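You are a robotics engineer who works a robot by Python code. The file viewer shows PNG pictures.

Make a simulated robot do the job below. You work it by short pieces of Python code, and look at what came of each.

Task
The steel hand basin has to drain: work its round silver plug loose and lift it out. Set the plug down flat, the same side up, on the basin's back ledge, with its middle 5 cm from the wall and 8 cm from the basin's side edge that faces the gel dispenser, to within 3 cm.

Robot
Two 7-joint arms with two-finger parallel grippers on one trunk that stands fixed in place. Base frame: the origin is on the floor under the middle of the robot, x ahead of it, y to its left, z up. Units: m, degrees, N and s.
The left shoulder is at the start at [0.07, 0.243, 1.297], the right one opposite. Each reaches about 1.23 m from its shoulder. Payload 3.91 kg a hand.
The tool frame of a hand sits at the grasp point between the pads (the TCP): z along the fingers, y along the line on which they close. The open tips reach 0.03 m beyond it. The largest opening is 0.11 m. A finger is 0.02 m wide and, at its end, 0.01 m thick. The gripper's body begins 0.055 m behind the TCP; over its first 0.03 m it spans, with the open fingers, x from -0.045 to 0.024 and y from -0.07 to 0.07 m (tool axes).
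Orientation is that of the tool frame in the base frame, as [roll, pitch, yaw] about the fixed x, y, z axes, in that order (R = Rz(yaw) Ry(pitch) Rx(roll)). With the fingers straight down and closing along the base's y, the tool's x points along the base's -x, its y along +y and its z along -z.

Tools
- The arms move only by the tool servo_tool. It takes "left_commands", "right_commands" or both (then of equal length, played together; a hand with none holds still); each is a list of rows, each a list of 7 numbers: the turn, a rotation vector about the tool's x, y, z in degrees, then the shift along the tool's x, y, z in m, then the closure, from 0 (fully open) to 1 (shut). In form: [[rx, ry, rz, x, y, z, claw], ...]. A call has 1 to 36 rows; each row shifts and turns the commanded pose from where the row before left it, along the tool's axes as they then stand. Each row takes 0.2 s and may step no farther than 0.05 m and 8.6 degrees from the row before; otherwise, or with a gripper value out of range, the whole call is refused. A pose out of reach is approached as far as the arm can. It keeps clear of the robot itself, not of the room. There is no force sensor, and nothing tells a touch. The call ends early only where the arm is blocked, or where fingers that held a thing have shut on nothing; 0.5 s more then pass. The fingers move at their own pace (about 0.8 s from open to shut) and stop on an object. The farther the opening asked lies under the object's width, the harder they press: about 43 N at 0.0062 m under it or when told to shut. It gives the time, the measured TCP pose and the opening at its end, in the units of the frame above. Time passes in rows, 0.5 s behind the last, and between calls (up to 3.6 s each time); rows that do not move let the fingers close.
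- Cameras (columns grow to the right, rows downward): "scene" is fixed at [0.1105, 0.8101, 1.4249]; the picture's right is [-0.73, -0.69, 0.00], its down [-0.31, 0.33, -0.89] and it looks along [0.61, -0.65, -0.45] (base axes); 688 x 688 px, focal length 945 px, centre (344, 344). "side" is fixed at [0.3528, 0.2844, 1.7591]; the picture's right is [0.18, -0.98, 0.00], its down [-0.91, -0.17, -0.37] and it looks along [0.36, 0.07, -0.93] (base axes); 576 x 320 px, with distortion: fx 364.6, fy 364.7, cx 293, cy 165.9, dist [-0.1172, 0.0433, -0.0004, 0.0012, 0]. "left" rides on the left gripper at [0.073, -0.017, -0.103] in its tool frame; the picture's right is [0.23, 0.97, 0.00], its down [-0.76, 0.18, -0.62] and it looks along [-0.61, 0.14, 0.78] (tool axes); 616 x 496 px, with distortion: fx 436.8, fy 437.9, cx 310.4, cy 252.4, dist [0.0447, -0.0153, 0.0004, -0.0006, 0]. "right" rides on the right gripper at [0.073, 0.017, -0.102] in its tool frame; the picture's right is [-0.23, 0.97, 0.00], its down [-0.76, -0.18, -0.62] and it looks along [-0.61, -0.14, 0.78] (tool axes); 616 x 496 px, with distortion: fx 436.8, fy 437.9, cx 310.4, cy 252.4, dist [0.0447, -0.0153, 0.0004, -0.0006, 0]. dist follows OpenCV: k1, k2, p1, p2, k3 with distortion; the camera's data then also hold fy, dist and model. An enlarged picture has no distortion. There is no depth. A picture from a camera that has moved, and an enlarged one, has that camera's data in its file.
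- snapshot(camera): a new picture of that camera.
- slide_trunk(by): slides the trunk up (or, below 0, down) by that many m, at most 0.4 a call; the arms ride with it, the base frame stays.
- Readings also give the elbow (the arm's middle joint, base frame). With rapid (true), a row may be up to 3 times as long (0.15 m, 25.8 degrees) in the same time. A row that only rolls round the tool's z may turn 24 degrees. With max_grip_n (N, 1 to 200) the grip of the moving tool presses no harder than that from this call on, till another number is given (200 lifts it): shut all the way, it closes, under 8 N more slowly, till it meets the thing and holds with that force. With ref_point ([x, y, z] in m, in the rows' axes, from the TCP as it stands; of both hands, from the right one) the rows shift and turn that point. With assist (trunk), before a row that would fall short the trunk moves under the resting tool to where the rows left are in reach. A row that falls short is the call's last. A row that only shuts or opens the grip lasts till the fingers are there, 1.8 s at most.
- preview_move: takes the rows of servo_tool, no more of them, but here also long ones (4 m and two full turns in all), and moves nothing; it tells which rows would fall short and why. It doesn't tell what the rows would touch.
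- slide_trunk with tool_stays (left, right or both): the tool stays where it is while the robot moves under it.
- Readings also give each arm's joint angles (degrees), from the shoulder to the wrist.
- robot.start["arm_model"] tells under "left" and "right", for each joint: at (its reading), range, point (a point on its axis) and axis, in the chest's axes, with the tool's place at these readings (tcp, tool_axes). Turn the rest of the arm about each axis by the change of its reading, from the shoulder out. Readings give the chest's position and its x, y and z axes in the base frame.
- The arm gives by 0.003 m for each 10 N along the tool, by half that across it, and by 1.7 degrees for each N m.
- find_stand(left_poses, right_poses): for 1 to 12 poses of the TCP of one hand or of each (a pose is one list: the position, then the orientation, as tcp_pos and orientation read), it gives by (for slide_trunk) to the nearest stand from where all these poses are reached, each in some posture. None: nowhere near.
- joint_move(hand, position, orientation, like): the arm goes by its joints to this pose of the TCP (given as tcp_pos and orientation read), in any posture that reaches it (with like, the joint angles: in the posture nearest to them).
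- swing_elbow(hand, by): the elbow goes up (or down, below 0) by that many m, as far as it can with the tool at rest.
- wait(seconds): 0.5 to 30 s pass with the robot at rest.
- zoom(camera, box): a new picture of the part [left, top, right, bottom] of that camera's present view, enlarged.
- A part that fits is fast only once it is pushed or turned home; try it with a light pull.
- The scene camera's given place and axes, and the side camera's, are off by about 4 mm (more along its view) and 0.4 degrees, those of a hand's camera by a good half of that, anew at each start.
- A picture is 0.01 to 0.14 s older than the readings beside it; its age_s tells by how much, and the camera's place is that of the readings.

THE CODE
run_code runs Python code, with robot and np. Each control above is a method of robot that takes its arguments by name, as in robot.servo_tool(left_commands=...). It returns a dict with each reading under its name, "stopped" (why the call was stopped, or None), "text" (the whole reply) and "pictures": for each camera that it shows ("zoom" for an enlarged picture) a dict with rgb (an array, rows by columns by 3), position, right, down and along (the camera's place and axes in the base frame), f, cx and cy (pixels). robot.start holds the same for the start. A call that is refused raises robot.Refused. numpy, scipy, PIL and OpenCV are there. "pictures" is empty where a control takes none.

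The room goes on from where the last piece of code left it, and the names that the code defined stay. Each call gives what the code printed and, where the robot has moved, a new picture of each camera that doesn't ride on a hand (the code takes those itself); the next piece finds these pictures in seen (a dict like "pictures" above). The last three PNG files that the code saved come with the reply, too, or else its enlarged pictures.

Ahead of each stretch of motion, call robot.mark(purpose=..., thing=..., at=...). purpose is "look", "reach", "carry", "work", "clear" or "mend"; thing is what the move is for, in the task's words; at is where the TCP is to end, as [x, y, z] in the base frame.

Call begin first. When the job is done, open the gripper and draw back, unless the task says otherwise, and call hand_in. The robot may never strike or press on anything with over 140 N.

Request:
begin()

```text
The code runs in /workdir/runs/start0.
time_s: 0.0
left_tcp_pos: [0.6289, 0.6281, 1.127]
left_orientation: [180.0, -0.1, 180.0]
left_opening: 0.1101
left_joint angles: [29.1, 79.7, -19.0, 108.8, 84.3, -102.6, 22.3]
left_elbow: [0.153, 0.7703, 1.2172]
right_tcp_pos: [0.6366, 0.0869, 1.1929]
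right_orientation: [-179.9, -0.1, -180.0]
right_opening: 0.1099
right_joint angles: [75.7, 17.6, -63.9, 111.4, 84.0, -114.7, 89.3]
right_elbow: [0.5835, -0.3734, 1.1813]
trunk travel left (down, up): [-0.742, 0.198]
chest position: [0.0119, 0.0069, 1.2964]
chest axes: [[1.0, 0.0, -0.0084], [0.0, 1.0, -0.0044], [0.0084, 0.0044, 1.0]]
at 0 s; pictures: scene, side
```

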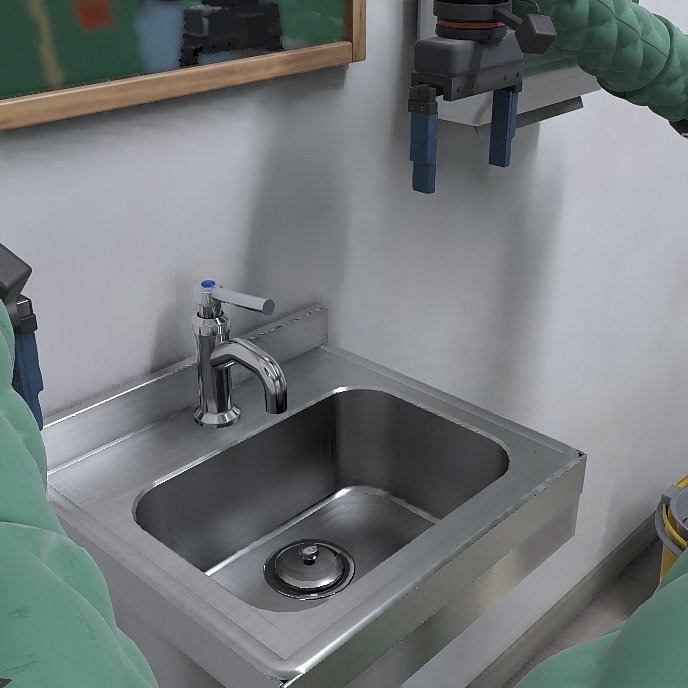

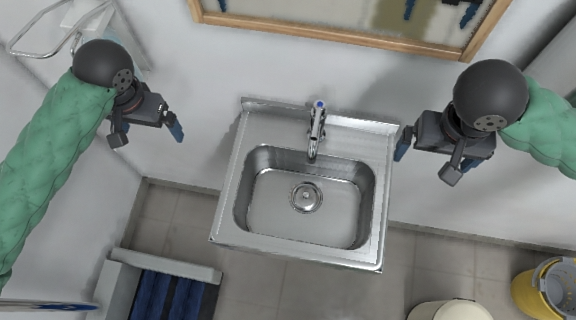

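```python
from PIL import Image
import json
print(robot.start.keys())
print(robot.start['text'])
print(json.dumps(robot.start['arm_model'],default=str))
for k,p in robot.start['pictures'].items():
    print(k,{a:b for a,b in p.items() if a!='rgb'})
def save(p,name,scale=1):
    im=Image.fromarray(np.asarray(p['rgb']).astype(np.uint8))
    if scale!=1: im=im.resize((int(im.width*scale),int(im.height*scale)),Image.LANCZOS)
    im.save(name)
L0=robot.snapshot(camera='left'); R0=robot.snapshot(camera='right')
print(L0['text']); print(R0['text'])
save(L0['pictures']['left'],'l0.png'); save(R0['pictures']['right'],'r0.png')
save(robot.start['pictures']['side'],'side.png',2)
```

```text
dict_keys(['stopped', 'text', 'time_s', 'left_tcp_pos', 'left_orientation', 'left_opening', 'left_joint angles', 'left_elbow', 'right_tcp_pos', 'right_orientation', 'right_opening', 'right_joint angles', 'right_elbow', 'trunk travel left (down, up)', 'chest position', 'chest axes', 'pictures', 'arm_model'])
time_s: 0.0
left_tcp_pos: [0.6289, 0.6281, 1.127]
left_orientation: [180.0, -0.1, 180.0]
left_opening: 0.1101
left_joint angles: [29.1, 79.7, -19.0, 108.8, 84.3, -102.6, 22.3]
left_elbow: [0.153, 0.7703, 1.2172]
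right_tcp_pos: [0.6366, 0.0869, 1.1929]
right_orientation: [-179.9, -0.1, -180.0]
right_opening: 0.1099
right_joint angles: [75.7, 17.6, -63.9, 111.4, 84.0, -114.7, 89.3]
right_elbow: [0.5835, -0.3734, 1.1813]
trunk travel left (down, up): [-0.742, 0.198]
chest position: [0.0119, 0.0069, 1.2964]
chest axes: [[1.0, 0.0, -0.0084], [0.0, 1.0, -0.0044], [0.0084, 0.0044, 1.0]]
{"left": {"at": [29.12, 79.66, -18.98, 108.76, 84.34, -102.55, 22.29], "range": [[-66.0, 170.0], [-23.0, 147.0], [-147.0, 147.0], [2.0, 144.0], [-164.0, 164.0], [-115.0, 115.0], [-172.0, 172.0]], "point": [[0.0592, 0.1501, 0.0019], [0.0591, 0.2368, 0.0023], [0.0735, 0.3965, -0.0223], [0.1435, 0.767, -0.0728], [0.302, 0.7413, -0.0396], [0.6074, 0.6148, 0.0376], [0.6082, 0.6153, -0.0174]], "axis": [[0.0, -1.0, -0.0044], [0.8695, -0.0021, 0.4939], [-0.0887, -0.9844, 0.1518], [0.1766, -0.1655, -0.9703], [-0.8997, 0.3726, -0.2273], [-0.3798, -0.925, -0.0131], [-0.0145, -0.0082, 0.9999]], "slides": [false, false, false, false, false, false, false], "tcp": [0.6102, 0.6164, -0.1524], "tool_axes": [[-0.9999, 0.0008, -0.0145], [0.0007, 1.0, 0.0082], [0.0145, 0.0082, -0.9999]]}, "right": {"at": [75.73, 17.56, -63.93, 111.42, 83.99, -114.65, 89.33], "range": [[-66.0, 170.0], [-23.0, 147.0], [-147.0, 147.0], [2.0, 144.0], [-164.0, 164.0], [-115.0, 115.0], [-172.0, 172.0]], "point": [[0.0592, -0.1616, 0.0005], [0.0592, -0.2482, 0.0002], [0.2094, -0.297, -0.0369], [0.5736, -0.3791, -0.1099], [0.6113, -0.2332, -0.0451], [0.6127, 0.0742, 0.0989], [0.6136, 0.0746, 0.0439]], "axis": [[0.0, -1.0, -0.0044], [-0.2384, 0.0043, -0.9712], [0.9259, -0.3006, -0.2286], [0.0854, -0.4229, 0.9021], [0.0044, 0.9056, 0.4241], [0.9998, -0.0122, 0.0157], [0.0158, 0.0076, -0.9998]], "slides": [false, false, false, false, false, false, false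], "tcp": [0.6157, 0.0756, -0.0911], "tool_axes": [[-0.9999, 0.0006, -0.0158], [0.0004, 1.0, 0.0076], [0.0158, 0.0076, -0.9998]]}}
scene {'position': array([0.1105, 0.8101, 1.4249]), 'right': array([-0.7255, -0.6882,  0.    ]), 'down': array([-0.3115,  0.3285, -0.8917]), 'along': array([ 0.6136, -0.6469, -0.4527]), 'f': 945.1, 'cx': 344.0, 'cy': 344.0, 'age_s': 0.097}
right {'position': array([0.5641, 0.1029, 1.2938]), 'right': array([ 0.2297,  0.9732, -0.0016]), 'down': array([ 0.7614, -0.1788,  0.6232]), 'along': array([ 0.6063, -0.1444, -0.782 ]), 'f': 436.8, 'cx': 310.4, 'cy': 252.4, 'fy': 437.9, 'dist': array([ 0.0447, -0.0153,  0.0004, -0.0006,  0.    ]), 'model': 'radial', 'age_s': 0.117}
left {'position': array([0.5561, 0.6076, 1.2295]), 'right': array([-2.263e-01,  9.740e-01, -5.000e-04]), 'down': array([0.763 , 0.1775, 0.6215]), 'along': array([ 0.6054,  0.1403, -0.7835]), 'f': 436.8, 'cx': 310.4, 'cy': 252.4, 'fy': 437.9, 'dist': array([ 0.0447, -0.0153,  0.0004, -0.0006,  0.    ]), 'model': 'radial', 'age_s': 0.108}
side {'position': array([0.3528, 0.2844, 1.7591]), 'right': array([ 0.1815, -0.9834,  0.    ]), 'down': array([-0.9143, -0.1687, -0.3683]), 'along': array([ 0.3622,  0.0668, -0.9297]), 'f': 364.6, 'cx': 293.0, 'cy': 165.9, 'fy': 364.7, 'dist': array([-0.1172,  0.0433, -0.0004,  0.0012,  0.    ]), 'model': 'radial', 'age_s': 0.09}
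taken
taken
at 0 s; pictures: l0.png, r0.png, side.png
```

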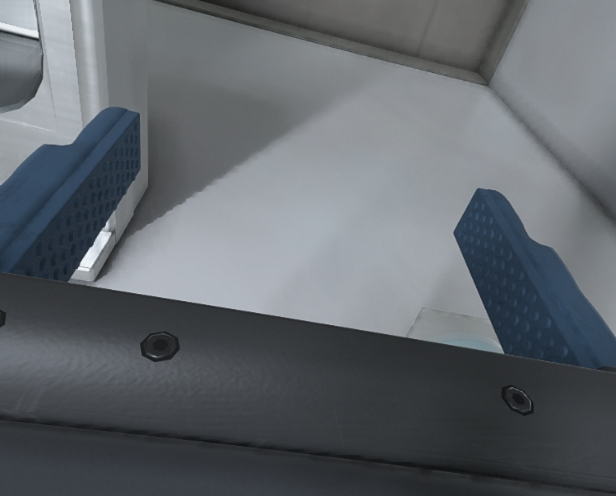

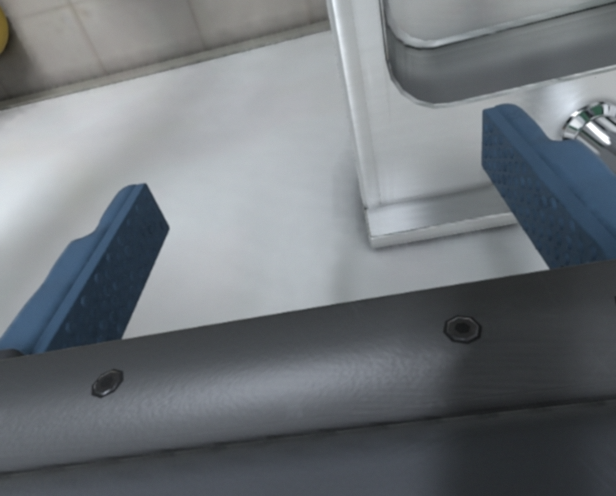

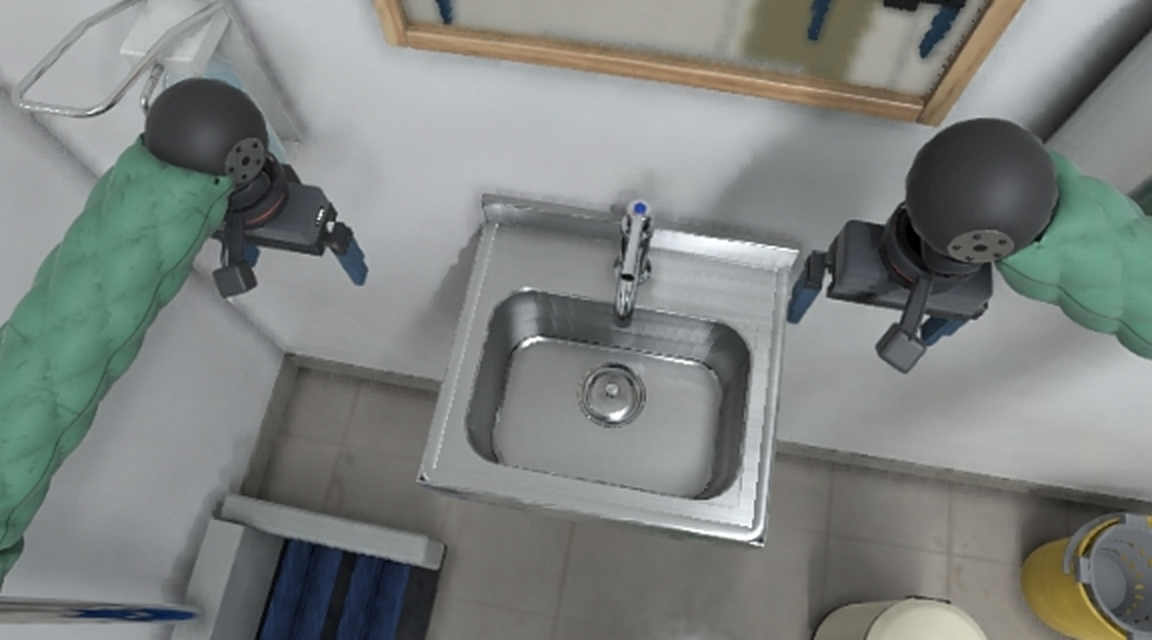

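```python
z1=robot.zoom(camera='scene',box=[250,510,370,630])['pictures']['zoom']
z2=robot.zoom(camera='side',box=[276,168,336,228])['pictures']['zoom']
z3=robot.zoom(camera='side',box=[0,0,180,150])['pictures']['zoom']
for z in (z1,z2,z3): print({a:b for a,b in z.items() if a!='rgb'},z['rgb'].shape)
save(z1,'z1.png');save(z2,'z2.png');save(z3,'z3.png')
```

```text
{'position': array([0.1105, 0.8101, 1.4249]), 'right': array([-0.7255, -0.6882,  0.    ]), 'down': array([-0.3115,  0.3285, -0.8917]), 'along': array([ 0.6136, -0.6469, -0.4527]), 'f': 5418.8, 'cx': 538.9, 'cy': -951.7, 'age_s': 0.097} (688, 688, 3)
{'position': array([0.3528, 0.2844, 1.7591]), 'right': array([ 0.1815, -0.9834,  0.    ]), 'down': array([-0.9143, -0.1687, -0.3683]), 'along': array([ 0.3622,  0.0668, -0.9297]), 'f': 1934.2, 'cx': 218.7, 'cy': -11.1, 'age_s': 0.09} (320, 576, 3)
{'position': array([0.3528, 0.2844, 1.7591]), 'right': array([ 0.1815, -0.9834,  0.    ]), 'down': array([-0.9143, -0.1687, -0.3683]), 'along': array([ 0.3622,  0.0668, -0.9297]), 'f': 715.0, 'cx': 637.4, 'cy': 351.4, 'age_s': 0.09} (320, 576, 3)
at 0 s; pictures: z1.png, z2.png, z3.png
```

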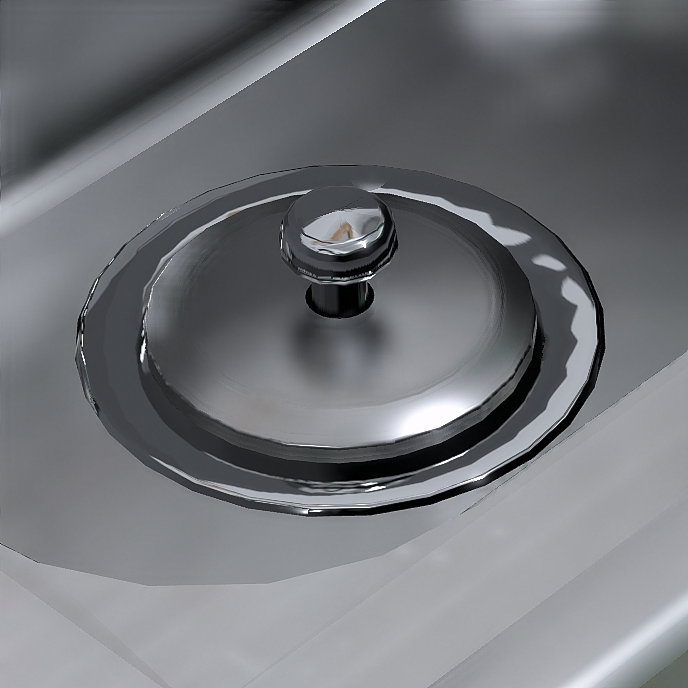

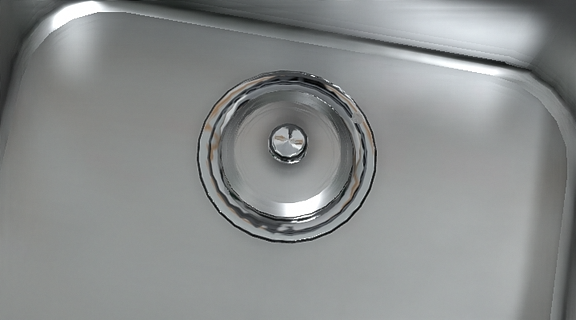

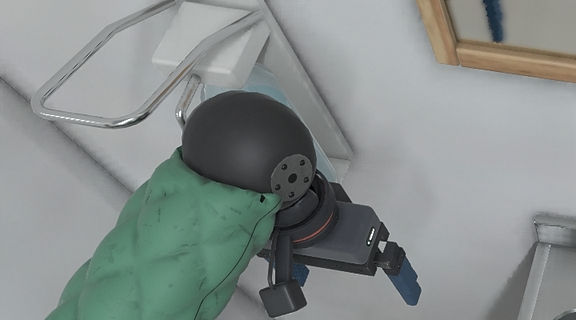

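```python
import cv2
from scipy.spatial.transform import Rotation as Rot
np.set_printoptions(precision=4,suppress=True)
def ray(p,u,v):
    fx=p['f'];fy=p.get('fy',fx)
    if 'dist' in p and p['dist'] is not None:
        K=np.array([[fx,0,p['cx']],[0,fy,p['cy']],[0,0,1.]])
        x,y=cv2.undistortPoints(np.array([[[u,v]]],float),K,np.array(p['dist'],float))[0,0]
    else: x,y=(u-p['cx'])/fx,(v-p['cy'])/fy
    d=np.array(p['right'])*x+np.array(p['down'])*y+np.array(p['along'])
    return np.array(p['position'],float),d/np.linalg.norm(d)
def proj(p,P):
    P=np.atleast_2d(np.array(P,float))-p['position']
    c=np.stack([P@p['right'],P@p['down'],P@p['along']],1)
    fx=p['f'];fy=p.get('fy',fx)
    K=np.array([[fx,0,p['cx']],[0,fy,p['cy']],[0,0,1.]])
    return cv2.projectPoints(c,np.zeros(3),np.zeros(3),K,np.array(p.get('dist',np.zeros(5)),float))[0][:,0]
def tri(*obs):
    A=np.zeros((3,3));b=np.zeros(3);rs=[ray(*o) for o in obs]
    for o,d in rs:
        M=np.eye(3)-np.outer(d,d);A+=M;b+=M@o
    X=np.linalg.solve(A,b)
    return X,[round(float(np.linalg.norm(np.cross(X-o,d))),4) for o,d in rs]
def onz(p,u,v,z):
    o,d=ray(p,u,v);return o+d*(z-o[2])/d[2]
sc=robot.start['pictures']['scene'];sd=robot.start['pictures']['side'];l0=L0['pictures']['left'];r0=R0['pictures']['right']
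print('knob top',tri((z1,337,214),(z2,288.5,141)))
print('flange c',tri((z1,341,337),(z2,287,156.5)))
print('front-left',tri((sc,283,683),(sd,209.5,240.5)))
print('front-right',tri((sc,585,454),(sd,382,272)))
print('back-right top',tri((sc,327,306),(sd,399,125),(r0,371,248)))
print('tap top',tri((sc,208,283),(sd,319.7,104)))
print('tap spout',tri((sc,276,410),(sd,311.5,159)))
print('lever end',tri((sc,269,307),(sd,314.5,139)))
za=robot.zoom(camera='side',box=[200,85,410,285])['pictures']['zoom']
zb=robot.zoom(camera='scene',box=[0,250,350,600])['pictures']['zoom']
zc=robot.zoom(camera='side',box=[220,85,340,165])['pictures']['zoom']
save(za,'za.png',2);save(zb,'zb.png');save(zc,'zc.png',2)
```

```text
knob top (array([0.6404, 0.3018, 0.8298]), [0.0002, 0.0002])
flange c (array([0.6403, 0.3016, 0.803 ]), [0.0003, 0.0003])
front-left (array([0.4614, 0.4991, 0.9297]), [0.0008, 0.0008])
front-right (array([0.4638, 0.1021, 0.9227]), [0.0009, 0.0009])
back-right top (array([0.816 , 0.1008, 0.9695]), [0.0047, 0.0033, 0.0059])
tap top (array([0.7722, 0.3018, 1.072 ]), [0.0017, 0.0017])
tap spout (array([0.6844, 0.3006, 0.9678]), [0.0019, 0.0019])
lever end (array([0.6871, 0.3002, 1.0729]), [0.0006, 0.0006])
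at 0 s; pictures: za.png, zb.png, zc.png
```

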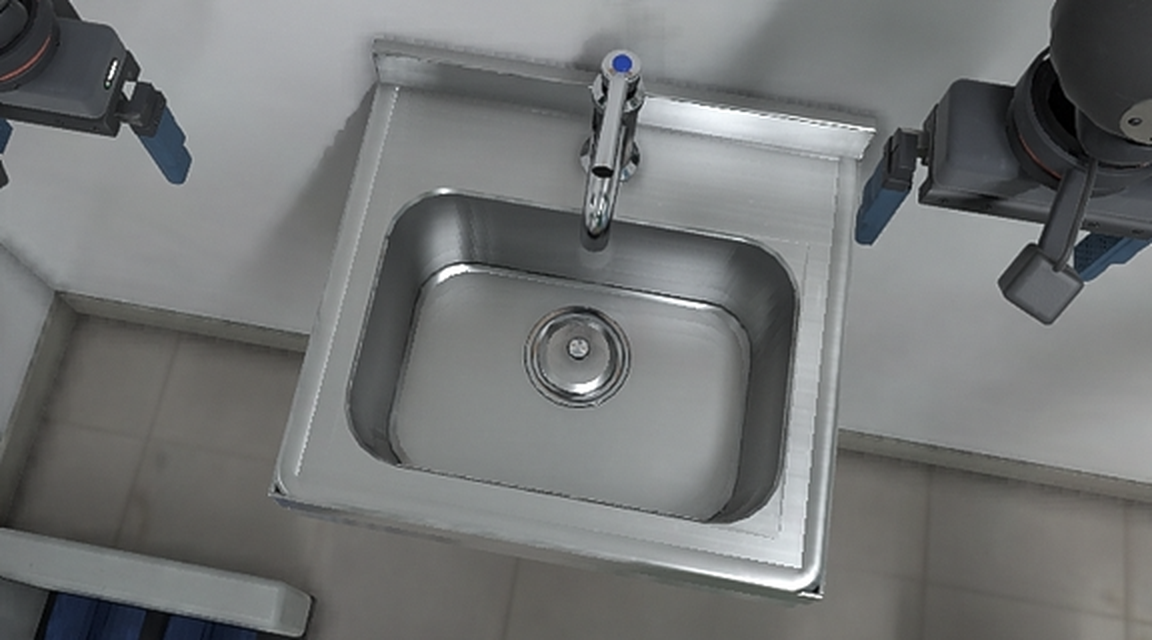

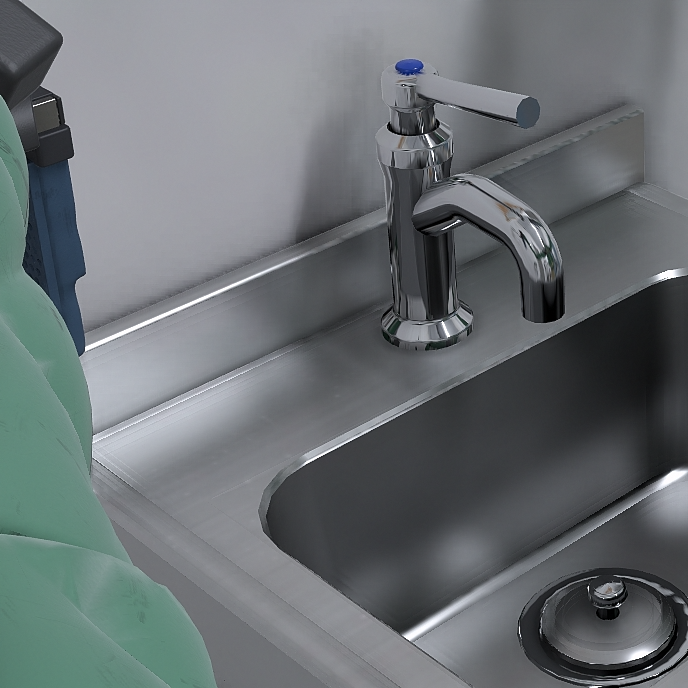

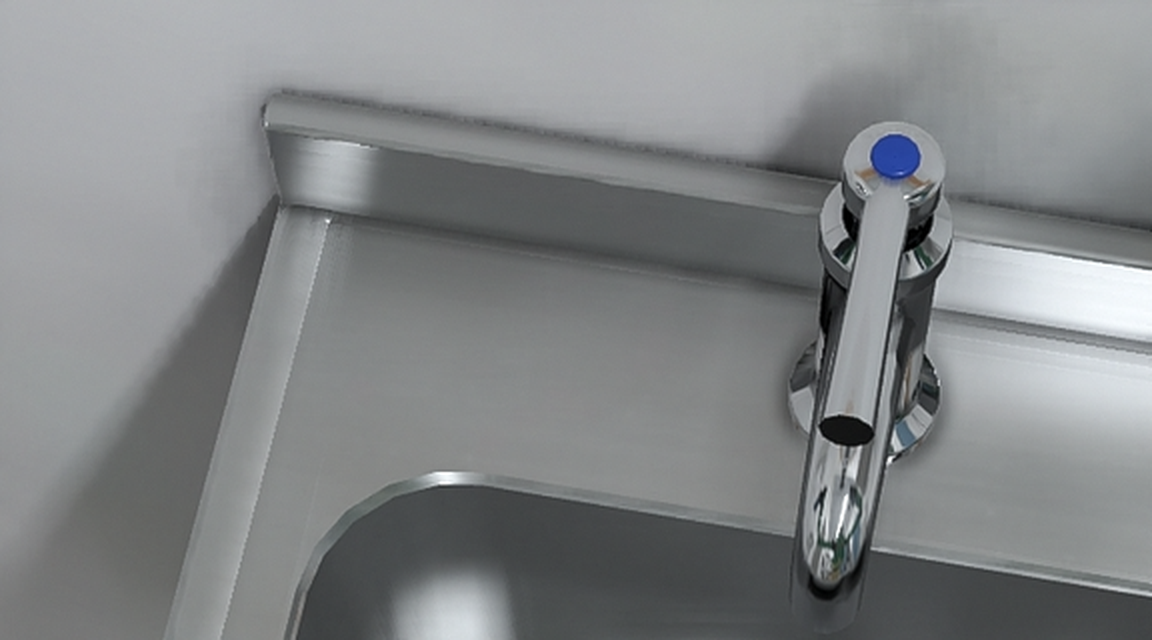

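```python
g1=robot.zoom(camera='scene',box=[380,0,590,210])['pictures']['zoom']
g2=robot.zoom(camera='side',box=[385,95,535,195])['pictures']['zoom']
g3=robot.zoom(camera='side',box=[70,65,200,155])['pictures']['zoom']
save(g1,'g1.png',1.5);save(g2,'g2.png',2);save(g3,'g3.png',2)
```

```text
at 0 s; pictures: g1.png, g2.png, g3.png
```

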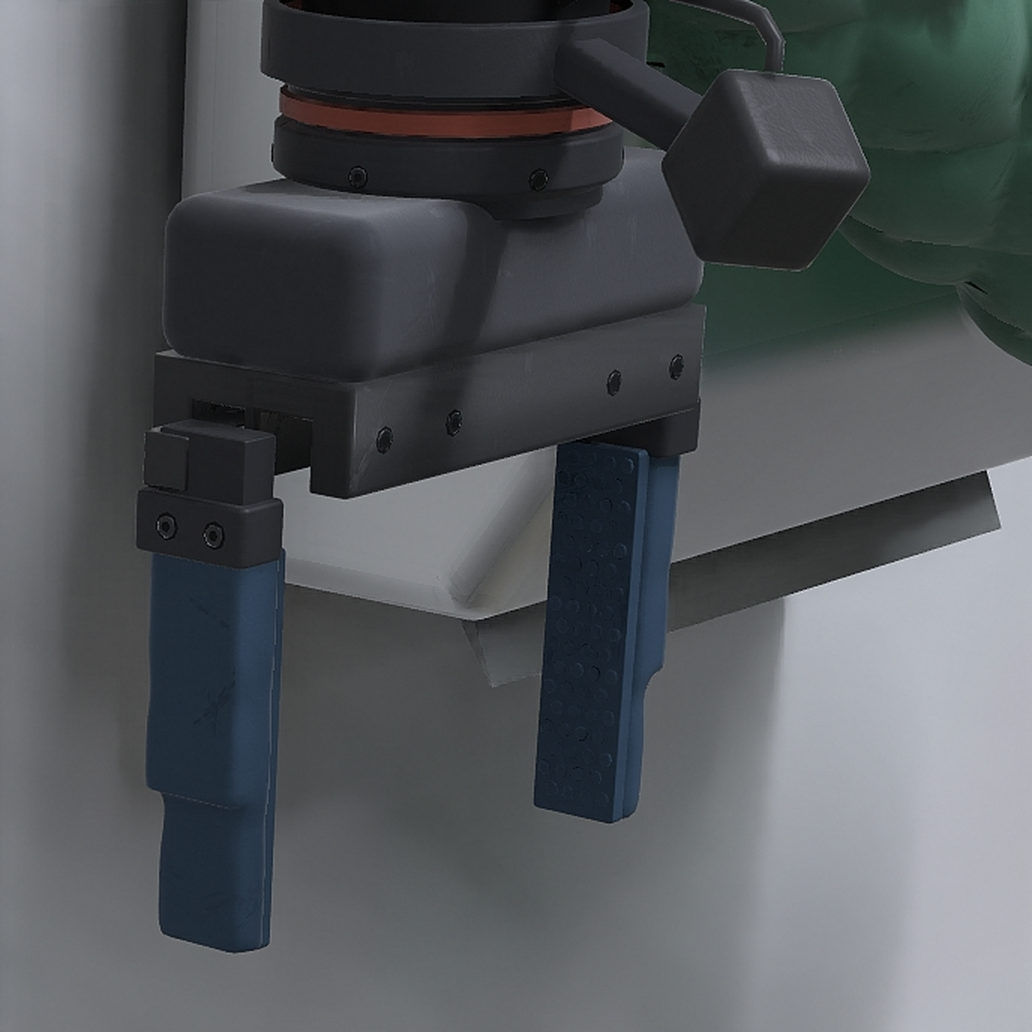

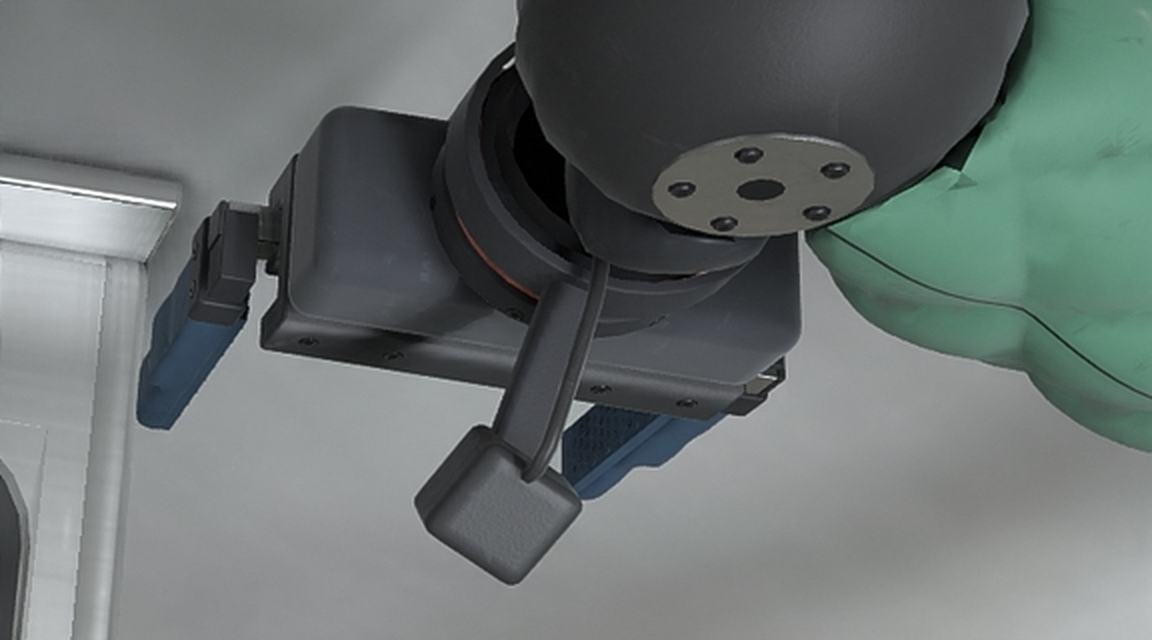

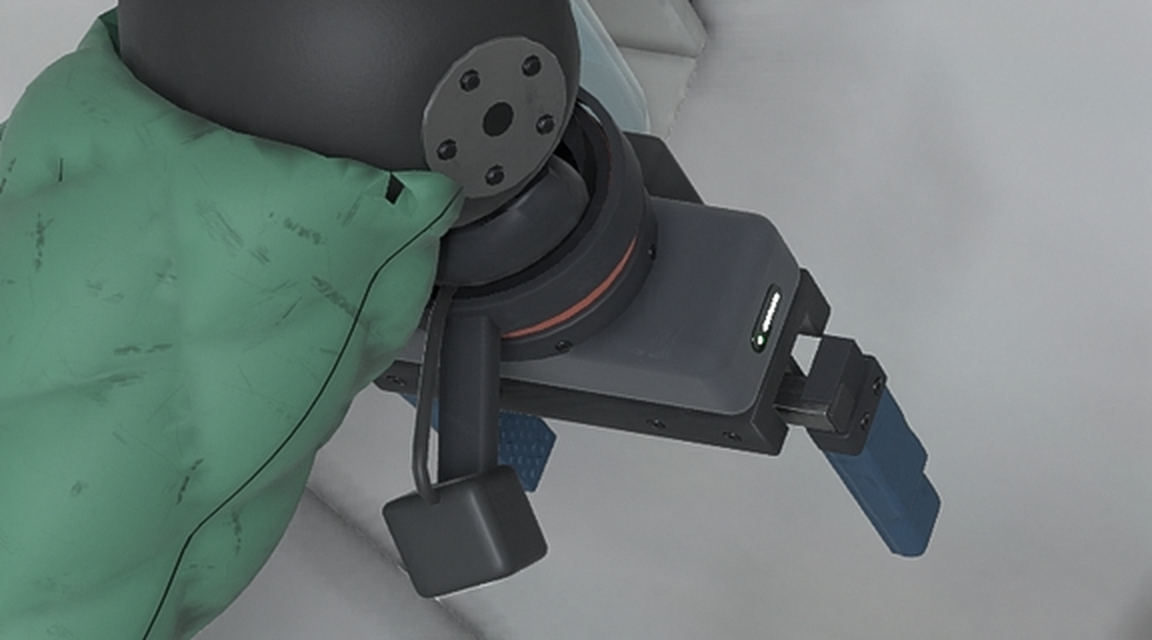

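```python
def RR(o): return Rot.from_euler('xyz',o,degrees=True).as_matrix()
pr=np.array(robot.start['right_tcp_pos']);Rr=RR(robot.start['right_orientation'])
def t2(a,b):
    X,e=tri((g1,a[0]/1.5,a[1]/1.5),(g2,b[0]/2,b[1]/2));return Rr.T@(X-pr),e
print('screw1',t2((384,440),(308,342)))
print('screw4',t2((677,367),(686,403)))
print('rail corner',t2((347,498),(261,347)))
print('tip inner front',t2((270,944),(168,428)))
print('cam corner',t2((772,160),(432,520)))
print('cam corner',t2((868,180),(513,582)))
print('cam corner',t2((830,80),(580,507)))
print('cam corner',t2((700,262),(416,500)))
print('ring screw',t2((357,177),(515,314)))
# rim
for z in (0.92,0.925):
  print('z',z)
  for n,(u,v) in dict(bowl_front=(560,493),bowl_front2=(410,466),bowl_front3=(700,521),bowl_back=(520,200),bowl_back2=(700,229),bowl_left=(366,320),bowl_right=(792,380),BL=(380,85),BR=(862,160),FL=(271,496),FR=(823,598)).items():
    print(n,onz(za,u/2,v/2,z))
  for n,(u,v) in dict(bowl_front=(420,535),bowl_back=(250,436),bowl_left=(190,562),bowl_right=(440,414),tapbase=(217,415)).items():
    print(' sc',n,onz(sc,u,v,z))
for z in (0.965,0.97):
  print('upstand top back',onz(zc,272/2,93/2,z),onz(zc,800/2,172/2,z),'front',onz(zc,268/2,128/2,z))
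m1=robot.zoom(camera='scene',box=[160,0,300,90])['pictures']['zoom']
m2=robot.zoom(camera='side',box=[380,0,500,50])['pictures']['zoom']
m3=robot.zoom(camera='scene',box=[400,0,688,200])['pictures']['zoom']
save(m1,'m1.png',1.3);save(m2,'m2.png',2);save(m3,'m3.png')
```

```text
screw1 (array([ 0.0195,  0.0438, -0.0556]), [0.0004, 0.0004])
screw4 (array([ 0.0187, -0.0499, -0.0548]), [0.0002, 0.0002])
rail corner (array([ 0.0186,  0.0529, -0.0467]), [0.0005, 0.0005])
tip inner front (array([0.0065, 0.0546, 0.038 ]), [0.0008, 0.0008])
cam corner (array([ 0.0861,  0.0307, -0.1092]), [0.001, 0.001])
cam corner (array([ 0.0944,  0.0116, -0.1045]), [0.0, 0.0])
cam corner (array([ 0.0803,  0.0034, -0.1184]), [0.0002, 0.0002])
cam corner (array([ 0.0729,  0.0281, -0.0907]), [0.0002, 0.0002])
ring screw (array([ 0.0082,  0.015 , -0.0926]), [0.0154, 0.0154])
z 0.92
bowl_front [0.501  0.2947 0.92  ]
bowl_front2 [0.5004 0.4067 0.92  ]
bowl_front3 [0.4996 0.1916 0.92  ]
bowl_back [0.7263 0.3672 0.92  ]
bowl_back2 [0.7274 0.2213 0.92  ]
bowl_left [0.6047 0.4652 0.92  ]
bowl_right [0.6167 0.1367 0.92  ]
BL [0.8091 0.5026 0.92  ]
BR [0.8122 0.0991 0.92  ]
FL [0.4606 0.5015 0.92  ]
FR [0.4621 0.0992 0.92  ]
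 sc bowl_front [0.5032 0.3029 0.92  ]
 sc bowl_back [0.7239 0.2987 0.92  ]
 sc bowl_left [0.6166 0.4581 0.92  ]
 sc bowl_right [0.6135 0.1361 0.92  ]
 sc tapbase [0.7786 0.2954 0.92  ]
z 0.925
bowl_front [0.5001 0.2946 0.925 ]
bowl_front2 [0.4996 0.406  0.925 ]
bowl_front3 [0.4987 0.1921 0.925 ]
bowl_back [0.7241 0.3667 0.925 ]
bowl_back2 [0.7252 0.2217 0.925 ]
bowl_left [0.6032 0.4641 0.925 ]
bowl_right [0.6151 0.1376 0.925 ]
BL [0.8063 0.5013 0.925 ]
BR [0.8095 0.1002 0.925 ]
FL [0.46   0.5002 0.925 ]
FR [0.4615 0.1003 0.925 ]
 sc bowl_front [0.4993 0.3079 0.925 ]
 sc bowl_back [0.7178 0.3037 0.925 ]
 sc bowl_left [0.6116 0.4616 0.925 ]
 sc bowl_right [0.6086 0.1428 0.925 ]
 sc tapbase [0.772  0.3005 0.925 ]
upstand top back [0.826  0.5048 0.965 ] [0.828  0.3338 0.965 ] front [0.8131 0.5031 0.965 ]
upstand top back [0.823  0.5035 0.97  ] [0.825  0.3334 0.97  ] front [0.8103 0.5017 0.97  ]
at 0 s; pictures: m1.png, m2.png, m3.png
```

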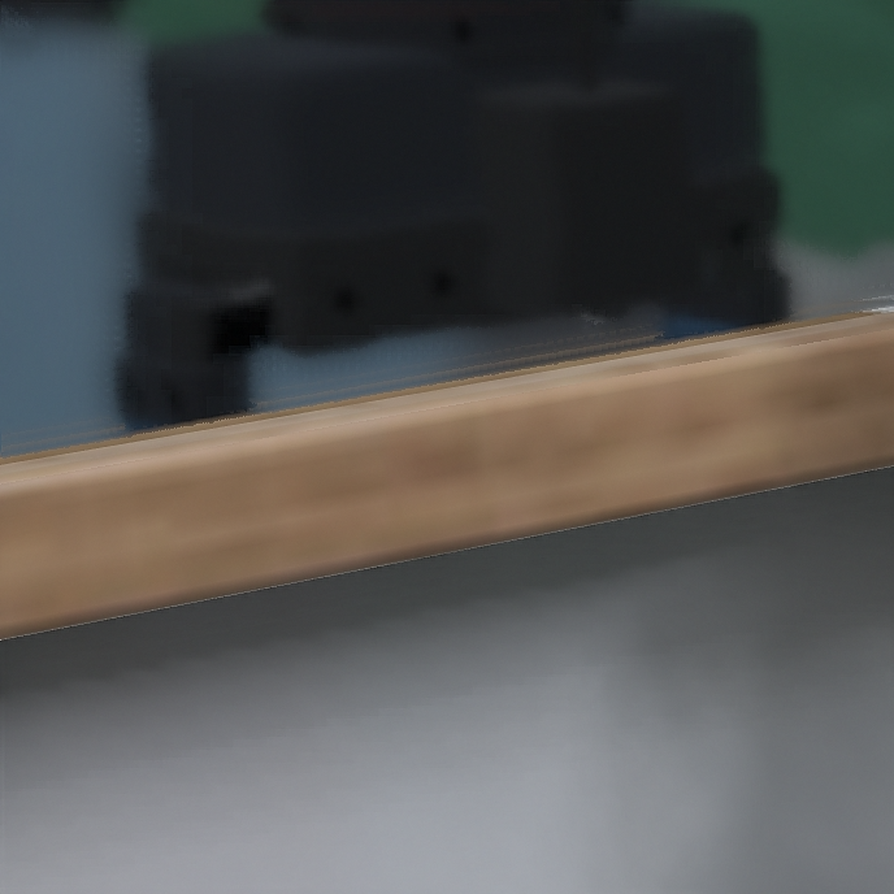

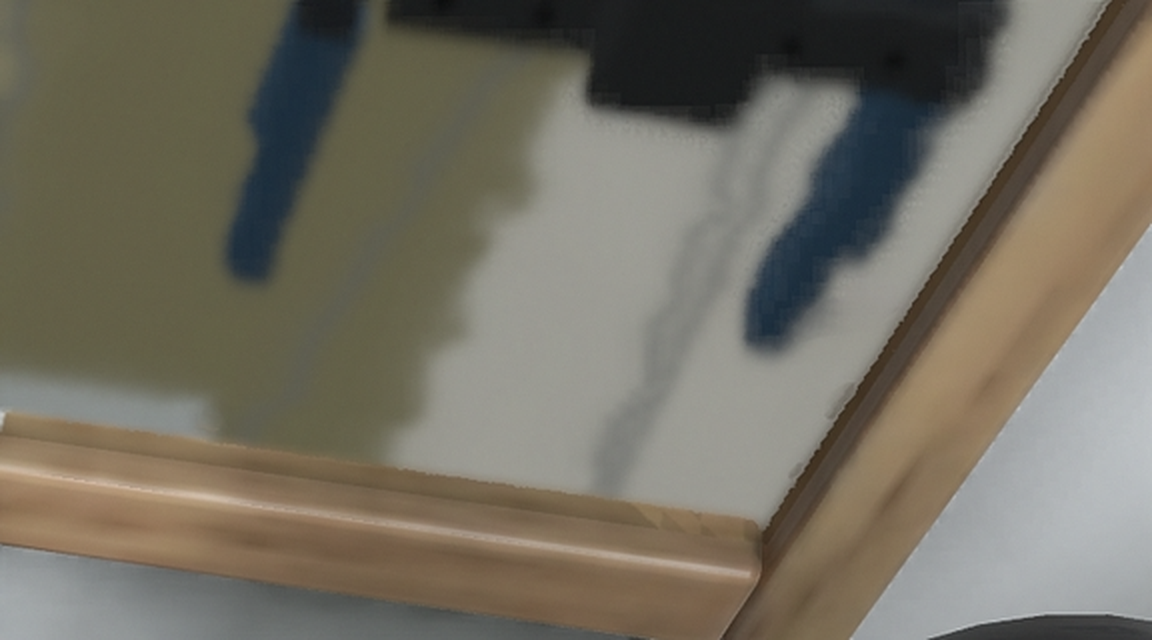

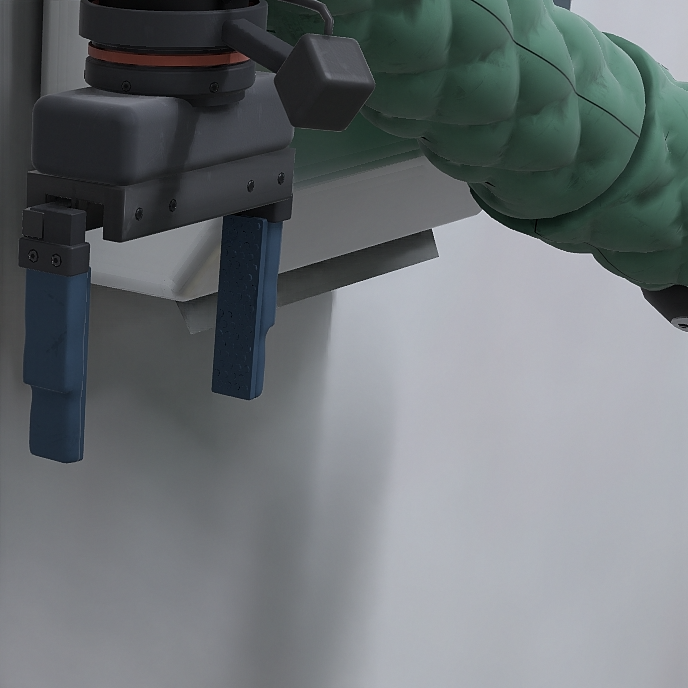

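```python
def boxpts(lo,hi,st=0.005):
    g=[np.linspace(a,b,max(2,int((b-a)/st)+1)) for a,b in zip(lo,hi)]
    P=np.stack(np.meshgrid(*g,indexing='ij'),-1).reshape(-1,3)
    m=np.any(np.isclose(P,lo)|np.isclose(P,hi),1);return P[m]
def cylpts(r,z0,z1):
    a=np.linspace(0,2*np.pi,48,endpoint=False)
    return np.array([[r*np.cos(t),r*np.sin(t),z] for t in a for z in np.linspace(z0,z1,6)])
def sph(c,r,n=500):
    i=np.arange(n)+.5;ph=np.arccos(1-2*i/n);th=np.pi*(1+5**.5)*i
    return np.array(c)+r*np.stack([np.cos(th)*np.sin(ph),np.sin(th)*np.sin(ph),np.cos(ph)],1)
def handparts(side,op=0.05):
    s=-1 if side=='left' else 1
    return dict(body=boxpts([-0.024,-0.058,-0.107],[0.024,0.058,-0.055]),bump=boxpts([-0.046,-0.018,-0.10],[-0.024,0.018,-0.055]),
      ring=cylpts(0.038,-0.145,-0.107),ball=sph([0,0,-0.19],0.054),cam=sph([0.081,s*0.019,-0.112],0.022,200),
      fing=np.vstack([boxpts([-0.012,op/2,-0.06],[0.012,op/2+0.016,0.0]),boxpts([-0.012,-op/2-0.016,-0.06],[0.012,-op/2,0.0])]))
def segd(P,a,b):
    a=np.array(a);b=np.array(b);t=np.clip((P-a)@(b-a)/((b-a)@(b-a)),0,1);return np.linalg.norm(P-a-t[:,None]*(b-a),axis=1)
OFF=np.zeros(3)
def envd(P):
    P=P-OFF;y=0.301
    spout=np.minimum.reduce([segd(P,[0.684,y,0.972],[0.686,y,1.0]),segd(P,[0.686,y,1.0],[0.73,y,1.022]),segd(P,[0.73,y,1.022],[0.77,y,1.0])])-0.0125
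    lever=segd(P,[0.69,y,1.073],[0.772,y,1.065])-0.009
    col=segd(P,[0.772,y,0.92],[0.772,y,1.06])-0.022
    q=np.abs(P[:,:2]-[0.612,0.301])-(np.array([0.110,0.159])-0.05)
    din=-(np.linalg.norm(np.maximum(q,0),axis=1)+np.minimum(q.max(1),0)-0.05)
    h=P[:,2]-0.925
    bowl=np.where(h>0,np.hypot(np.maximum(din,0),h),np.minimum(din+0.06*h,P[:,2]-0.80))
    wall=np.minimum(0.825-P[:,0],np.hypot(np.maximum(0.81-P[:,0],0),np.maximum(P[:,2]-0.97,0)))
    return dict(spout=spout,lever=lever,col=col,bowl=bowl,wall=wall)
Rdown=RR([180,0,180])
def Rt(tilt,yaw): return Rot.from_euler('z',yaw,degrees=True).as_matrix()@Rot.from_euler('y',-tilt,degrees=True).as_matrix()@Rdown
def clear(parts,p,R):
    out=[]
    for n,Q in parts.items():
        for e,d in envd(Q@R.T+p).items(): out.append((round(float(d.min()),4),n,e))
    return sorted(out)
G=np.array([0.6403,0.3017,0.825])
print(Rt(15,0))
for side in ('left',):
  parts=handparts(side)
  for tilt in (8,10,12,15,18):
    print(side,'tilt',tilt)
    for yaw in (-60,-45,-30,-15,0,15,30,45,60):
        R=Rt(tilt,yaw);p=G-R[:,2]*0.022
        print('  ',yaw,clear(parts,p,R)[:2],'| lift2cm',clear(parts,p+[0,0,0.025],R)[0])
# plug profile
for n,(u,v) in dict(knobfront_bottom=(338,284),stem_base_front=(339,319),disc_front_top=(341,449),disc_front_bot=(341,463),dark_front=(341,482),flange_front=(341,516),flange_back=(341,165),disc_back=(341,189)).items():
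    o,d=ray(z1,u,v);hd=d[:2]/np.linalg.norm(d[:2]);D=(G[:2]-o[:2])@hd
    print(n,[(r,round(float(o[2]+d[2]/np.linalg.norm(d[:2])*(D-r)),4)) for r in (-0.0455,-0.034,0.0055,0.01,0.031,0.034,0.0455)])
```

```text
[[-0.9659  0.      0.2588]
 [ 0.      1.      0.    ]
 [-0.2588  0.     -0.9659]]
left tilt 8
   -60 [(0.0066, 'ring', 'spout'), (0.0089, 'ball', 'spout')] | lift2cm (0.0027, 'body', 'spout')
   -45 [(0.0096, 'ring', 'spout'), (0.011, 'bump', 'spout')] | lift2cm (0.0001, 'bump', 'spout')
   -30 [(0.0097, 'bump', 'spout'), (0.0119, 'ring', 'spout')] | lift2cm (-0.003, 'bump', 'spout')
   -15 [(0.0117, 'bump', 'spout'), (0.0131, 'ring', 'spout')] | lift2cm (0.0008, 'bump', 'spout')
   0 [(0.0125, 'bump', 'spout'), (0.0134, 'ring', 'spout')] | lift2cm (0.0021, 'bump', 'spout')
   15 [(0.0114, 'bump', 'spout'), (0.0131, 'ring', 'spout')] | lift2cm (0.0003, 'bump', 'spout')
   30 [(0.0097, 'bump', 'spout'), (0.0116, 'ring', 'spout')] | lift2cm (-0.0031, 'bump', 'spout')
   45 [(0.0093, 'ring', 'spout'), (0.0115, 'bump', 'spout')] | lift2cm (0.0009, 'bump', 'spout')
   60 [(0.0061, 'ring', 'spout'), (0.0078, 'ball', 'spout')] | lift2cm (0.0015, 'body', 'spout')
left tilt 10
   -60 [(0.0104, 'ring', 'spout'), (0.0133, 'ball', 'spout')] | lift2cm (0.0069, 'body', 'spout')
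   -45 [(0.0112, 'bump', 'spout'), (0.0138, 'ring', 'spout')] | lift2cm (0.0015, 'bump', 'spout')
   -30 [(0.0113, 'bump', 'spout'), (0.0163, 'ring', 'spout')] | lift2cm (0.0008, 'bump', 'spout')
   -15 [(0.0139, 'bump', 'spout'), (0.0165, 'cam', 'bowl')] | lift2cm (0.0046, 'bump', 'spout')
   0 [(0.0148, 'bump', 'spout'), (0.0178, 'cam', 'bowl')] | lift2cm (0.0058, 'bump', 'spout')
   15 [(0.0135, 'bump', 'spout'), (0.0176, 'ring', 'spout')] | lift2cm (0.0041, 'bump', 'spout')
   30 [(0.0111, 'bump', 'spout'), (0.016, 'ring', 'spout')] | lift2cm (0.0005, 'bump', 'spout')
   45 [(0.0115, 'bump', 'spout'), (0.0134, 'ring', 'spout')] | lift2cm (0.002, 'bump', 'spout')
   60 [(0.0099, 'ring', 'spout'), (0.0128, 'ball', 'spout')] | lift2cm (0.0057, 'body', 'spout')
left tilt 12
   -60 [(0.0142, 'ring', 'spout'), (0.0143, 'bump', 'spout')] | lift2cm (0.0072, 'bump', 'spout')
   -45 [(0.0124, 'bump', 'spout'), (0.0181, 'ring', 'spout')] | lift2cm (0.0035, 'bump', 'spout')
   -30 [(0.0136, 'bump', 'spout'), (0.0169, 'cam', 'bowl')] | lift2cm (0.0045, 'bump', 'spout')
   -15 [(0.0115, 'cam', 'bowl'), (0.0167, 'bump', 'spout')] | lift2cm (0.0085, 'bump', 'spout')
   0 [(0.0124, 'cam', 'bowl'), (0.0177, 'bump', 'spout')] | lift2cm (0.0098, 'bump', 'spout')
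   15 [(0.0163, 'bump', 'spout'), (0.0204, 'cam', 'bowl')] | lift2cm (0.008, 'bump', 'spout')
   30 [(0.0133, 'bump', 'spout'), (0.0205, 'ring', 'spout')] | lift2cm (0.0042, 'bump', 'spout')
   45 [(0.0125, 'bump', 'spout'), (0.0176, 'ring', 'spout')] | lift2cm (0.0037, 'bump', 'spout')
   60 [(0.0136, 'ring', 'spout'), (0.0147, 'bump', 'spout')] | lift2cm (0.0078, 'bump', 'spout')
left tilt 15
   -60 [(0.0152, 'bump', 'spout'), (0.0201, 'ring', 'spout')] | lift2cm (0.0083, 'bump', 'spout')
   -45 [(0.0157, 'bump', 'spout'), (0.0242, 'cam', 'bowl')] | lift2cm (0.0078, 'bump', 'spout')
   -30 [(0.0103, 'cam', 'bowl'), (0.0183, 'bump', 'spout')] | lift2cm (0.0102, 'bump', 'spout')
   -15 [(0.004, 'cam', 'bowl'), (0.0218, 'bump', 'spout')] | lift2cm (0.0141, 'bump', 'spout')
   0 [(0.005, 'cam', 'bowl'), (0.0229, 'bump', 'spout')] | lift2cm (0.0154, 'bump', 'spout')
   15 [(0.0135, 'cam', 'bowl'), (0.0214, 'bump', 'spout')] | lift2cm (0.0137, 'bump', 'spout')
   30 [(0.0179, 'bump', 'spout'), (0.0273, 'ring', 'spout')] | lift2cm (0.0098, 'bump', 'spout')
   45 [(0.0155, 'bump', 'spout'), (0.024, 'ring', 'spout')] | lift2cm (0.0077, 'bump', 'spout')
   60 [(0.0154, 'bump', 'spout'), (0.0195, 'ring', 'spout')] | lift2cm (0.0086, 'bump', 'spout')
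left tilt 18
   -60 [(0.018, 'bump', 'spout'), (0.0263, 'ring', 'spout')] | lift2cm (0.0111, 'bump', 'spout')
   -45 [(0.0192, 'cam', 'bowl'), (0.0203, 'bump', 'spout')] | lift2cm (0.0124, 'bump', 'spout')
   -30 [(0.0048, 'cam', 'bowl'), (0.0239, 'bump', 'spout')] | lift2cm (0.0158, 'bump', 'spout')
   -15 [(-0.0025, 'cam', 'bowl'), (0.0276, 'bump', 'spout')] | lift2cm (0.0116, 'cam', 'bowl')
   0 [(-0.0015, 'cam', 'bowl'), (0.0288, 'bump', 'spout')] | lift2cm (0.0119, 'cam', 'bowl')
   15 [(0.0072, 'cam', 'bowl'), (0.0272, 'bump', 'spout')] | lift2cm (0.0178, 'cam', 'bowl')
   30 [(0.0234, 'bump', 'spout'), (0.0235, 'cam', 'bowl')] | lift2cm (0.0153, 'bump', 'spout')
   45 [(0.02, 'bump', 'spout'), (0.0302, 'ring', 'spout')] | lift2cm (0.0121, 'bump', 'spout')
   60 [(0.0178, 'bump', 'spout'), (0.0256, 'ring', 'spout')] | lift2cm (0.0111, 'bump', 'spout')
knobfront_bottom [(-0.0455, 0.7767), (-0.034, 0.7863), (0.0055, 0.8191), (0.01, 0.8229), (0.031, 0.8403), (0.034, 0.8428), (0.0455, 0.8524)]
stem_base_front [(-0.0455, 0.7686), (-0.034, 0.7783), (0.0055, 0.8115), (0.01, 0.8153), (0.031, 0.833), (0.034, 0.8355), (0.0455, 0.8452)]
disc_front_top [(-0.0455, 0.7379), (-0.034, 0.748), (0.0055, 0.7828), (0.01, 0.7868), (0.031, 0.8053), (0.034, 0.8079), (0.0455, 0.8181)]
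disc_front_bot [(-0.0455, 0.7345), (-0.034, 0.7447), (0.0055, 0.7797), (0.01, 0.7837), (0.031, 0.8023), (0.034, 0.8049), (0.0455, 0.8151)]
dark_front [(-0.0455, 0.73), (-0.034, 0.7402), (0.0055, 0.7754), (0.01, 0.7794), (0.031, 0.7982), (0.034, 0.8008), (0.0455, 0.8111)]
flange_front [(-0.0455, 0.7217), (-0.034, 0.7321), (0.0055, 0.7677), (0.01, 0.7718), (0.031, 0.7907), (0.034, 0.7934), (0.0455, 0.8038)]
flange_back [(-0.0455, 0.8039), (-0.034, 0.813), (0.0055, 0.8445), (0.01, 0.8481), (0.031, 0.8648), (0.034, 0.8672), (0.0455, 0.8764)]
disc_back [(-0.0455, 0.7985), (-0.034, 0.8077), (0.0055, 0.8394), (0.01, 0.843), (0.031, 0.8599), (0.034, 0.8623), (0.0455, 0.8716)]
at 0 s; pictures: none, as the robot has not moved
```

```python
from scipy.spatial.transform import Slerp
from scipy.interpolate import CubicSpline
parts=handparts('left',0.045)
G=np.array([0.6403,0.3017,0.826])
for tilt in (18,20,22):
    print('tilt',tilt)
    for yaw in (-90,-80,-70,-60,-50,-45,-40):
        R=Rt(tilt,yaw);p=G-R[:,2]*0.021
        print('  ',yaw,clear(parts,p,R)[:3],'| lift',clear(parts,p+[0,0,0.02],R)[0])
def rows_from(poses,p0,R0):
    rows=[]
    for p,R,c in poses:
        rows.append([*Rot.from_matrix(R0.T@R).as_rotvec(degrees=True),*(R0.T@(p-p0)),float(c)]);p0,R0=p,R
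    return [[float(x) for x in r] for r in rows]
pl=np.array(robot.start['left_tcp_pos']);Rl=RR(robot.start['left_orientation'])
Rg=Rt(20,-60);pg=G-Rg[:,2]*0.021
Rp=Rt(20,-15);pp=np.array([0.768,0.42,0.96])-Rp[:,2]*0.021
pv=robot.preview_move(left_commands=rows_from([(pg-Rg[:,2]*0.12,Rg,.6),(pg,Rg,.6)],pl,Rl));print(pv)
pv=robot.preview_move(left_commands=rows_from([(pg-Rg[:,2]*0.12,Rg,.6),(pg,Rg,.6),(pg-Rg[:,2]*0.18,Rg,.6),(pp+[0,0,.04],Rp,.6),(pp,Rp,.6)],pl,Rl));print(pv)
print('room corner',onz(sd,148,183,0),'mirror bottom',[ (lambda o,d:o+d*(0.81-o[0])/d[0])(*ray(sd,u,v)) for u,v in ((194,22),(468,62))])
print('disp',[ (lambda o,d:o+d*(0.825-o[0])/d[0])(*ray(sd,u,v)) for u,v in ((152,70),)])
```

```text
tilt 18
   -90 [(0.0118, 'body', 'spout'), (0.013, 'ring', 'spout'), (0.0185, 'ball', 'spout')] | lift (0.0033, 'body', 'spout')
   -80 [(0.0176, 'bump', 'spout'), (0.0177, 'body', 'spout'), (0.0177, 'ring', 'spout')] | lift (0.0103, 'body', 'spout')
   -70 [(0.0173, 'bump', 'spout'), (0.0222, 'ring', 'spout'), (0.024, 'body', 'spout')] | lift (0.0116, 'bump', 'spout')
   -60 [(0.0178, 'bump', 'spout'), (0.026, 'ring', 'spout'), (0.0302, 'body', 'spout')] | lift (0.0117, 'bump', 'spout')
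   -50 [(0.0191, 'bump', 'spout'), (0.0261, 'cam', 'bowl'), (0.0291, 'ring', 'spout')] | lift (0.0126, 'bump', 'spout')
   -45 [(0.0194, 'cam', 'bowl'), (0.0201, 'bump', 'spout'), (0.0304, 'ring', 'spout')] | lift (0.0135, 'bump', 'spout')
   -40 [(0.0137, 'cam', 'bowl'), (0.0211, 'bump', 'spout'), (0.0317, 'ring', 'spout')] | lift (0.0145, 'bump', 'spout')
tilt 20
   -90 [(0.0146, 'cam', 'bowl'), (0.0156, 'body', 'spout'), (0.0165, 'ring', 'spout')] | lift (0.0073, 'body', 'spout')
   -80 [(0.0181, 'bump', 'spout'), (0.0199, 'cam', 'bowl'), (0.0215, 'ring', 'spout')] | lift (0.0129, 'bump', 'spout')
   -70 [(0.0189, 'bump', 'spout'), (0.0262, 'ring', 'spout'), (0.0272, 'body', 'bowl')] | lift (0.0133, 'bump', 'spout')
   -60 [(0.0204, 'bump', 'spout'), (0.0299, 'ring', 'spout'), (0.032, 'body', 'bowl')] | lift (0.0142, 'bump', 'spout')
   -50 [(0.0224, 'bump', 'spout'), (0.0237, 'cam', 'bowl'), (0.0331, 'ring', 'spout')] | lift (0.0159, 'bump', 'spout')
   -45 [(0.0168, 'cam', 'bowl'), (0.0236, 'bump', 'spout'), (0.0346, 'ring', 'spout')] | lift (0.0169, 'bump', 'spout')
   -40 [(0.0108, 'cam', 'bowl'), (0.0249, 'bump', 'spout'), (0.036, 'ring', 'spout')] | lift (0.016, 'cam', 'bowl')
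tilt 22
   -90 [(0.011, 'cam', 'bowl'), (0.0183, 'bump', 'spout'), (0.0196, 'body', 'spout')] | lift (0.0114, 'body', 'spout')
   -80 [(0.0164, 'cam', 'bowl'), (0.0194, 'bump', 'spout'), (0.0245, 'body', 'bowl')] | lift (0.014, 'bump', 'spout')
   -70 [(0.0211, 'bump', 'spout'), (0.025, 'cam', 'bowl'), (0.0282, 'body', 'bowl')] | lift (0.0152, 'bump', 'spout')
   -60 [(0.0234, 'bump', 'spout'), (0.0334, 'body', 'bowl'), (0.034, 'ring', 'spout')] | lift (0.017, 'bump', 'spout')
   -50 [(0.0213, 'cam', 'bowl'), (0.026, 'bump', 'spout'), (0.0373, 'ring', 'spout')] | lift (0.0191, 'bump', 'spout')
   -45 [(0.0142, 'cam', 'bowl'), (0.0274, 'bump', 'spout'), (0.0389, 'ring', 'spout')] | lift (0.0173, 'cam', 'bowl')
   -40 [(0.0081, 'cam', 'bowl'), (0.0288, 'bump', 'spout'), (0.0403, 'ring', 'spout')] | lift (0.0116, 'cam', 'bowl')
{'stopped': None, 'text': 'every row is in reach', 'every row is in reach': '', 'pictures': {}}
{'stopped': None, 'text': 'every row is in reach', 'every row is in reach': '', 'pictures': {}}
room corner [0.8073 1.1344 0.    ] mirror bottom [array([0.81  , 0.559 , 1.2358]), array([0.81  , 0.0492, 1.2386])]
disp [array([0.825 , 0.7268, 1.0286])]
at 0 s; pictures: scene, side
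```

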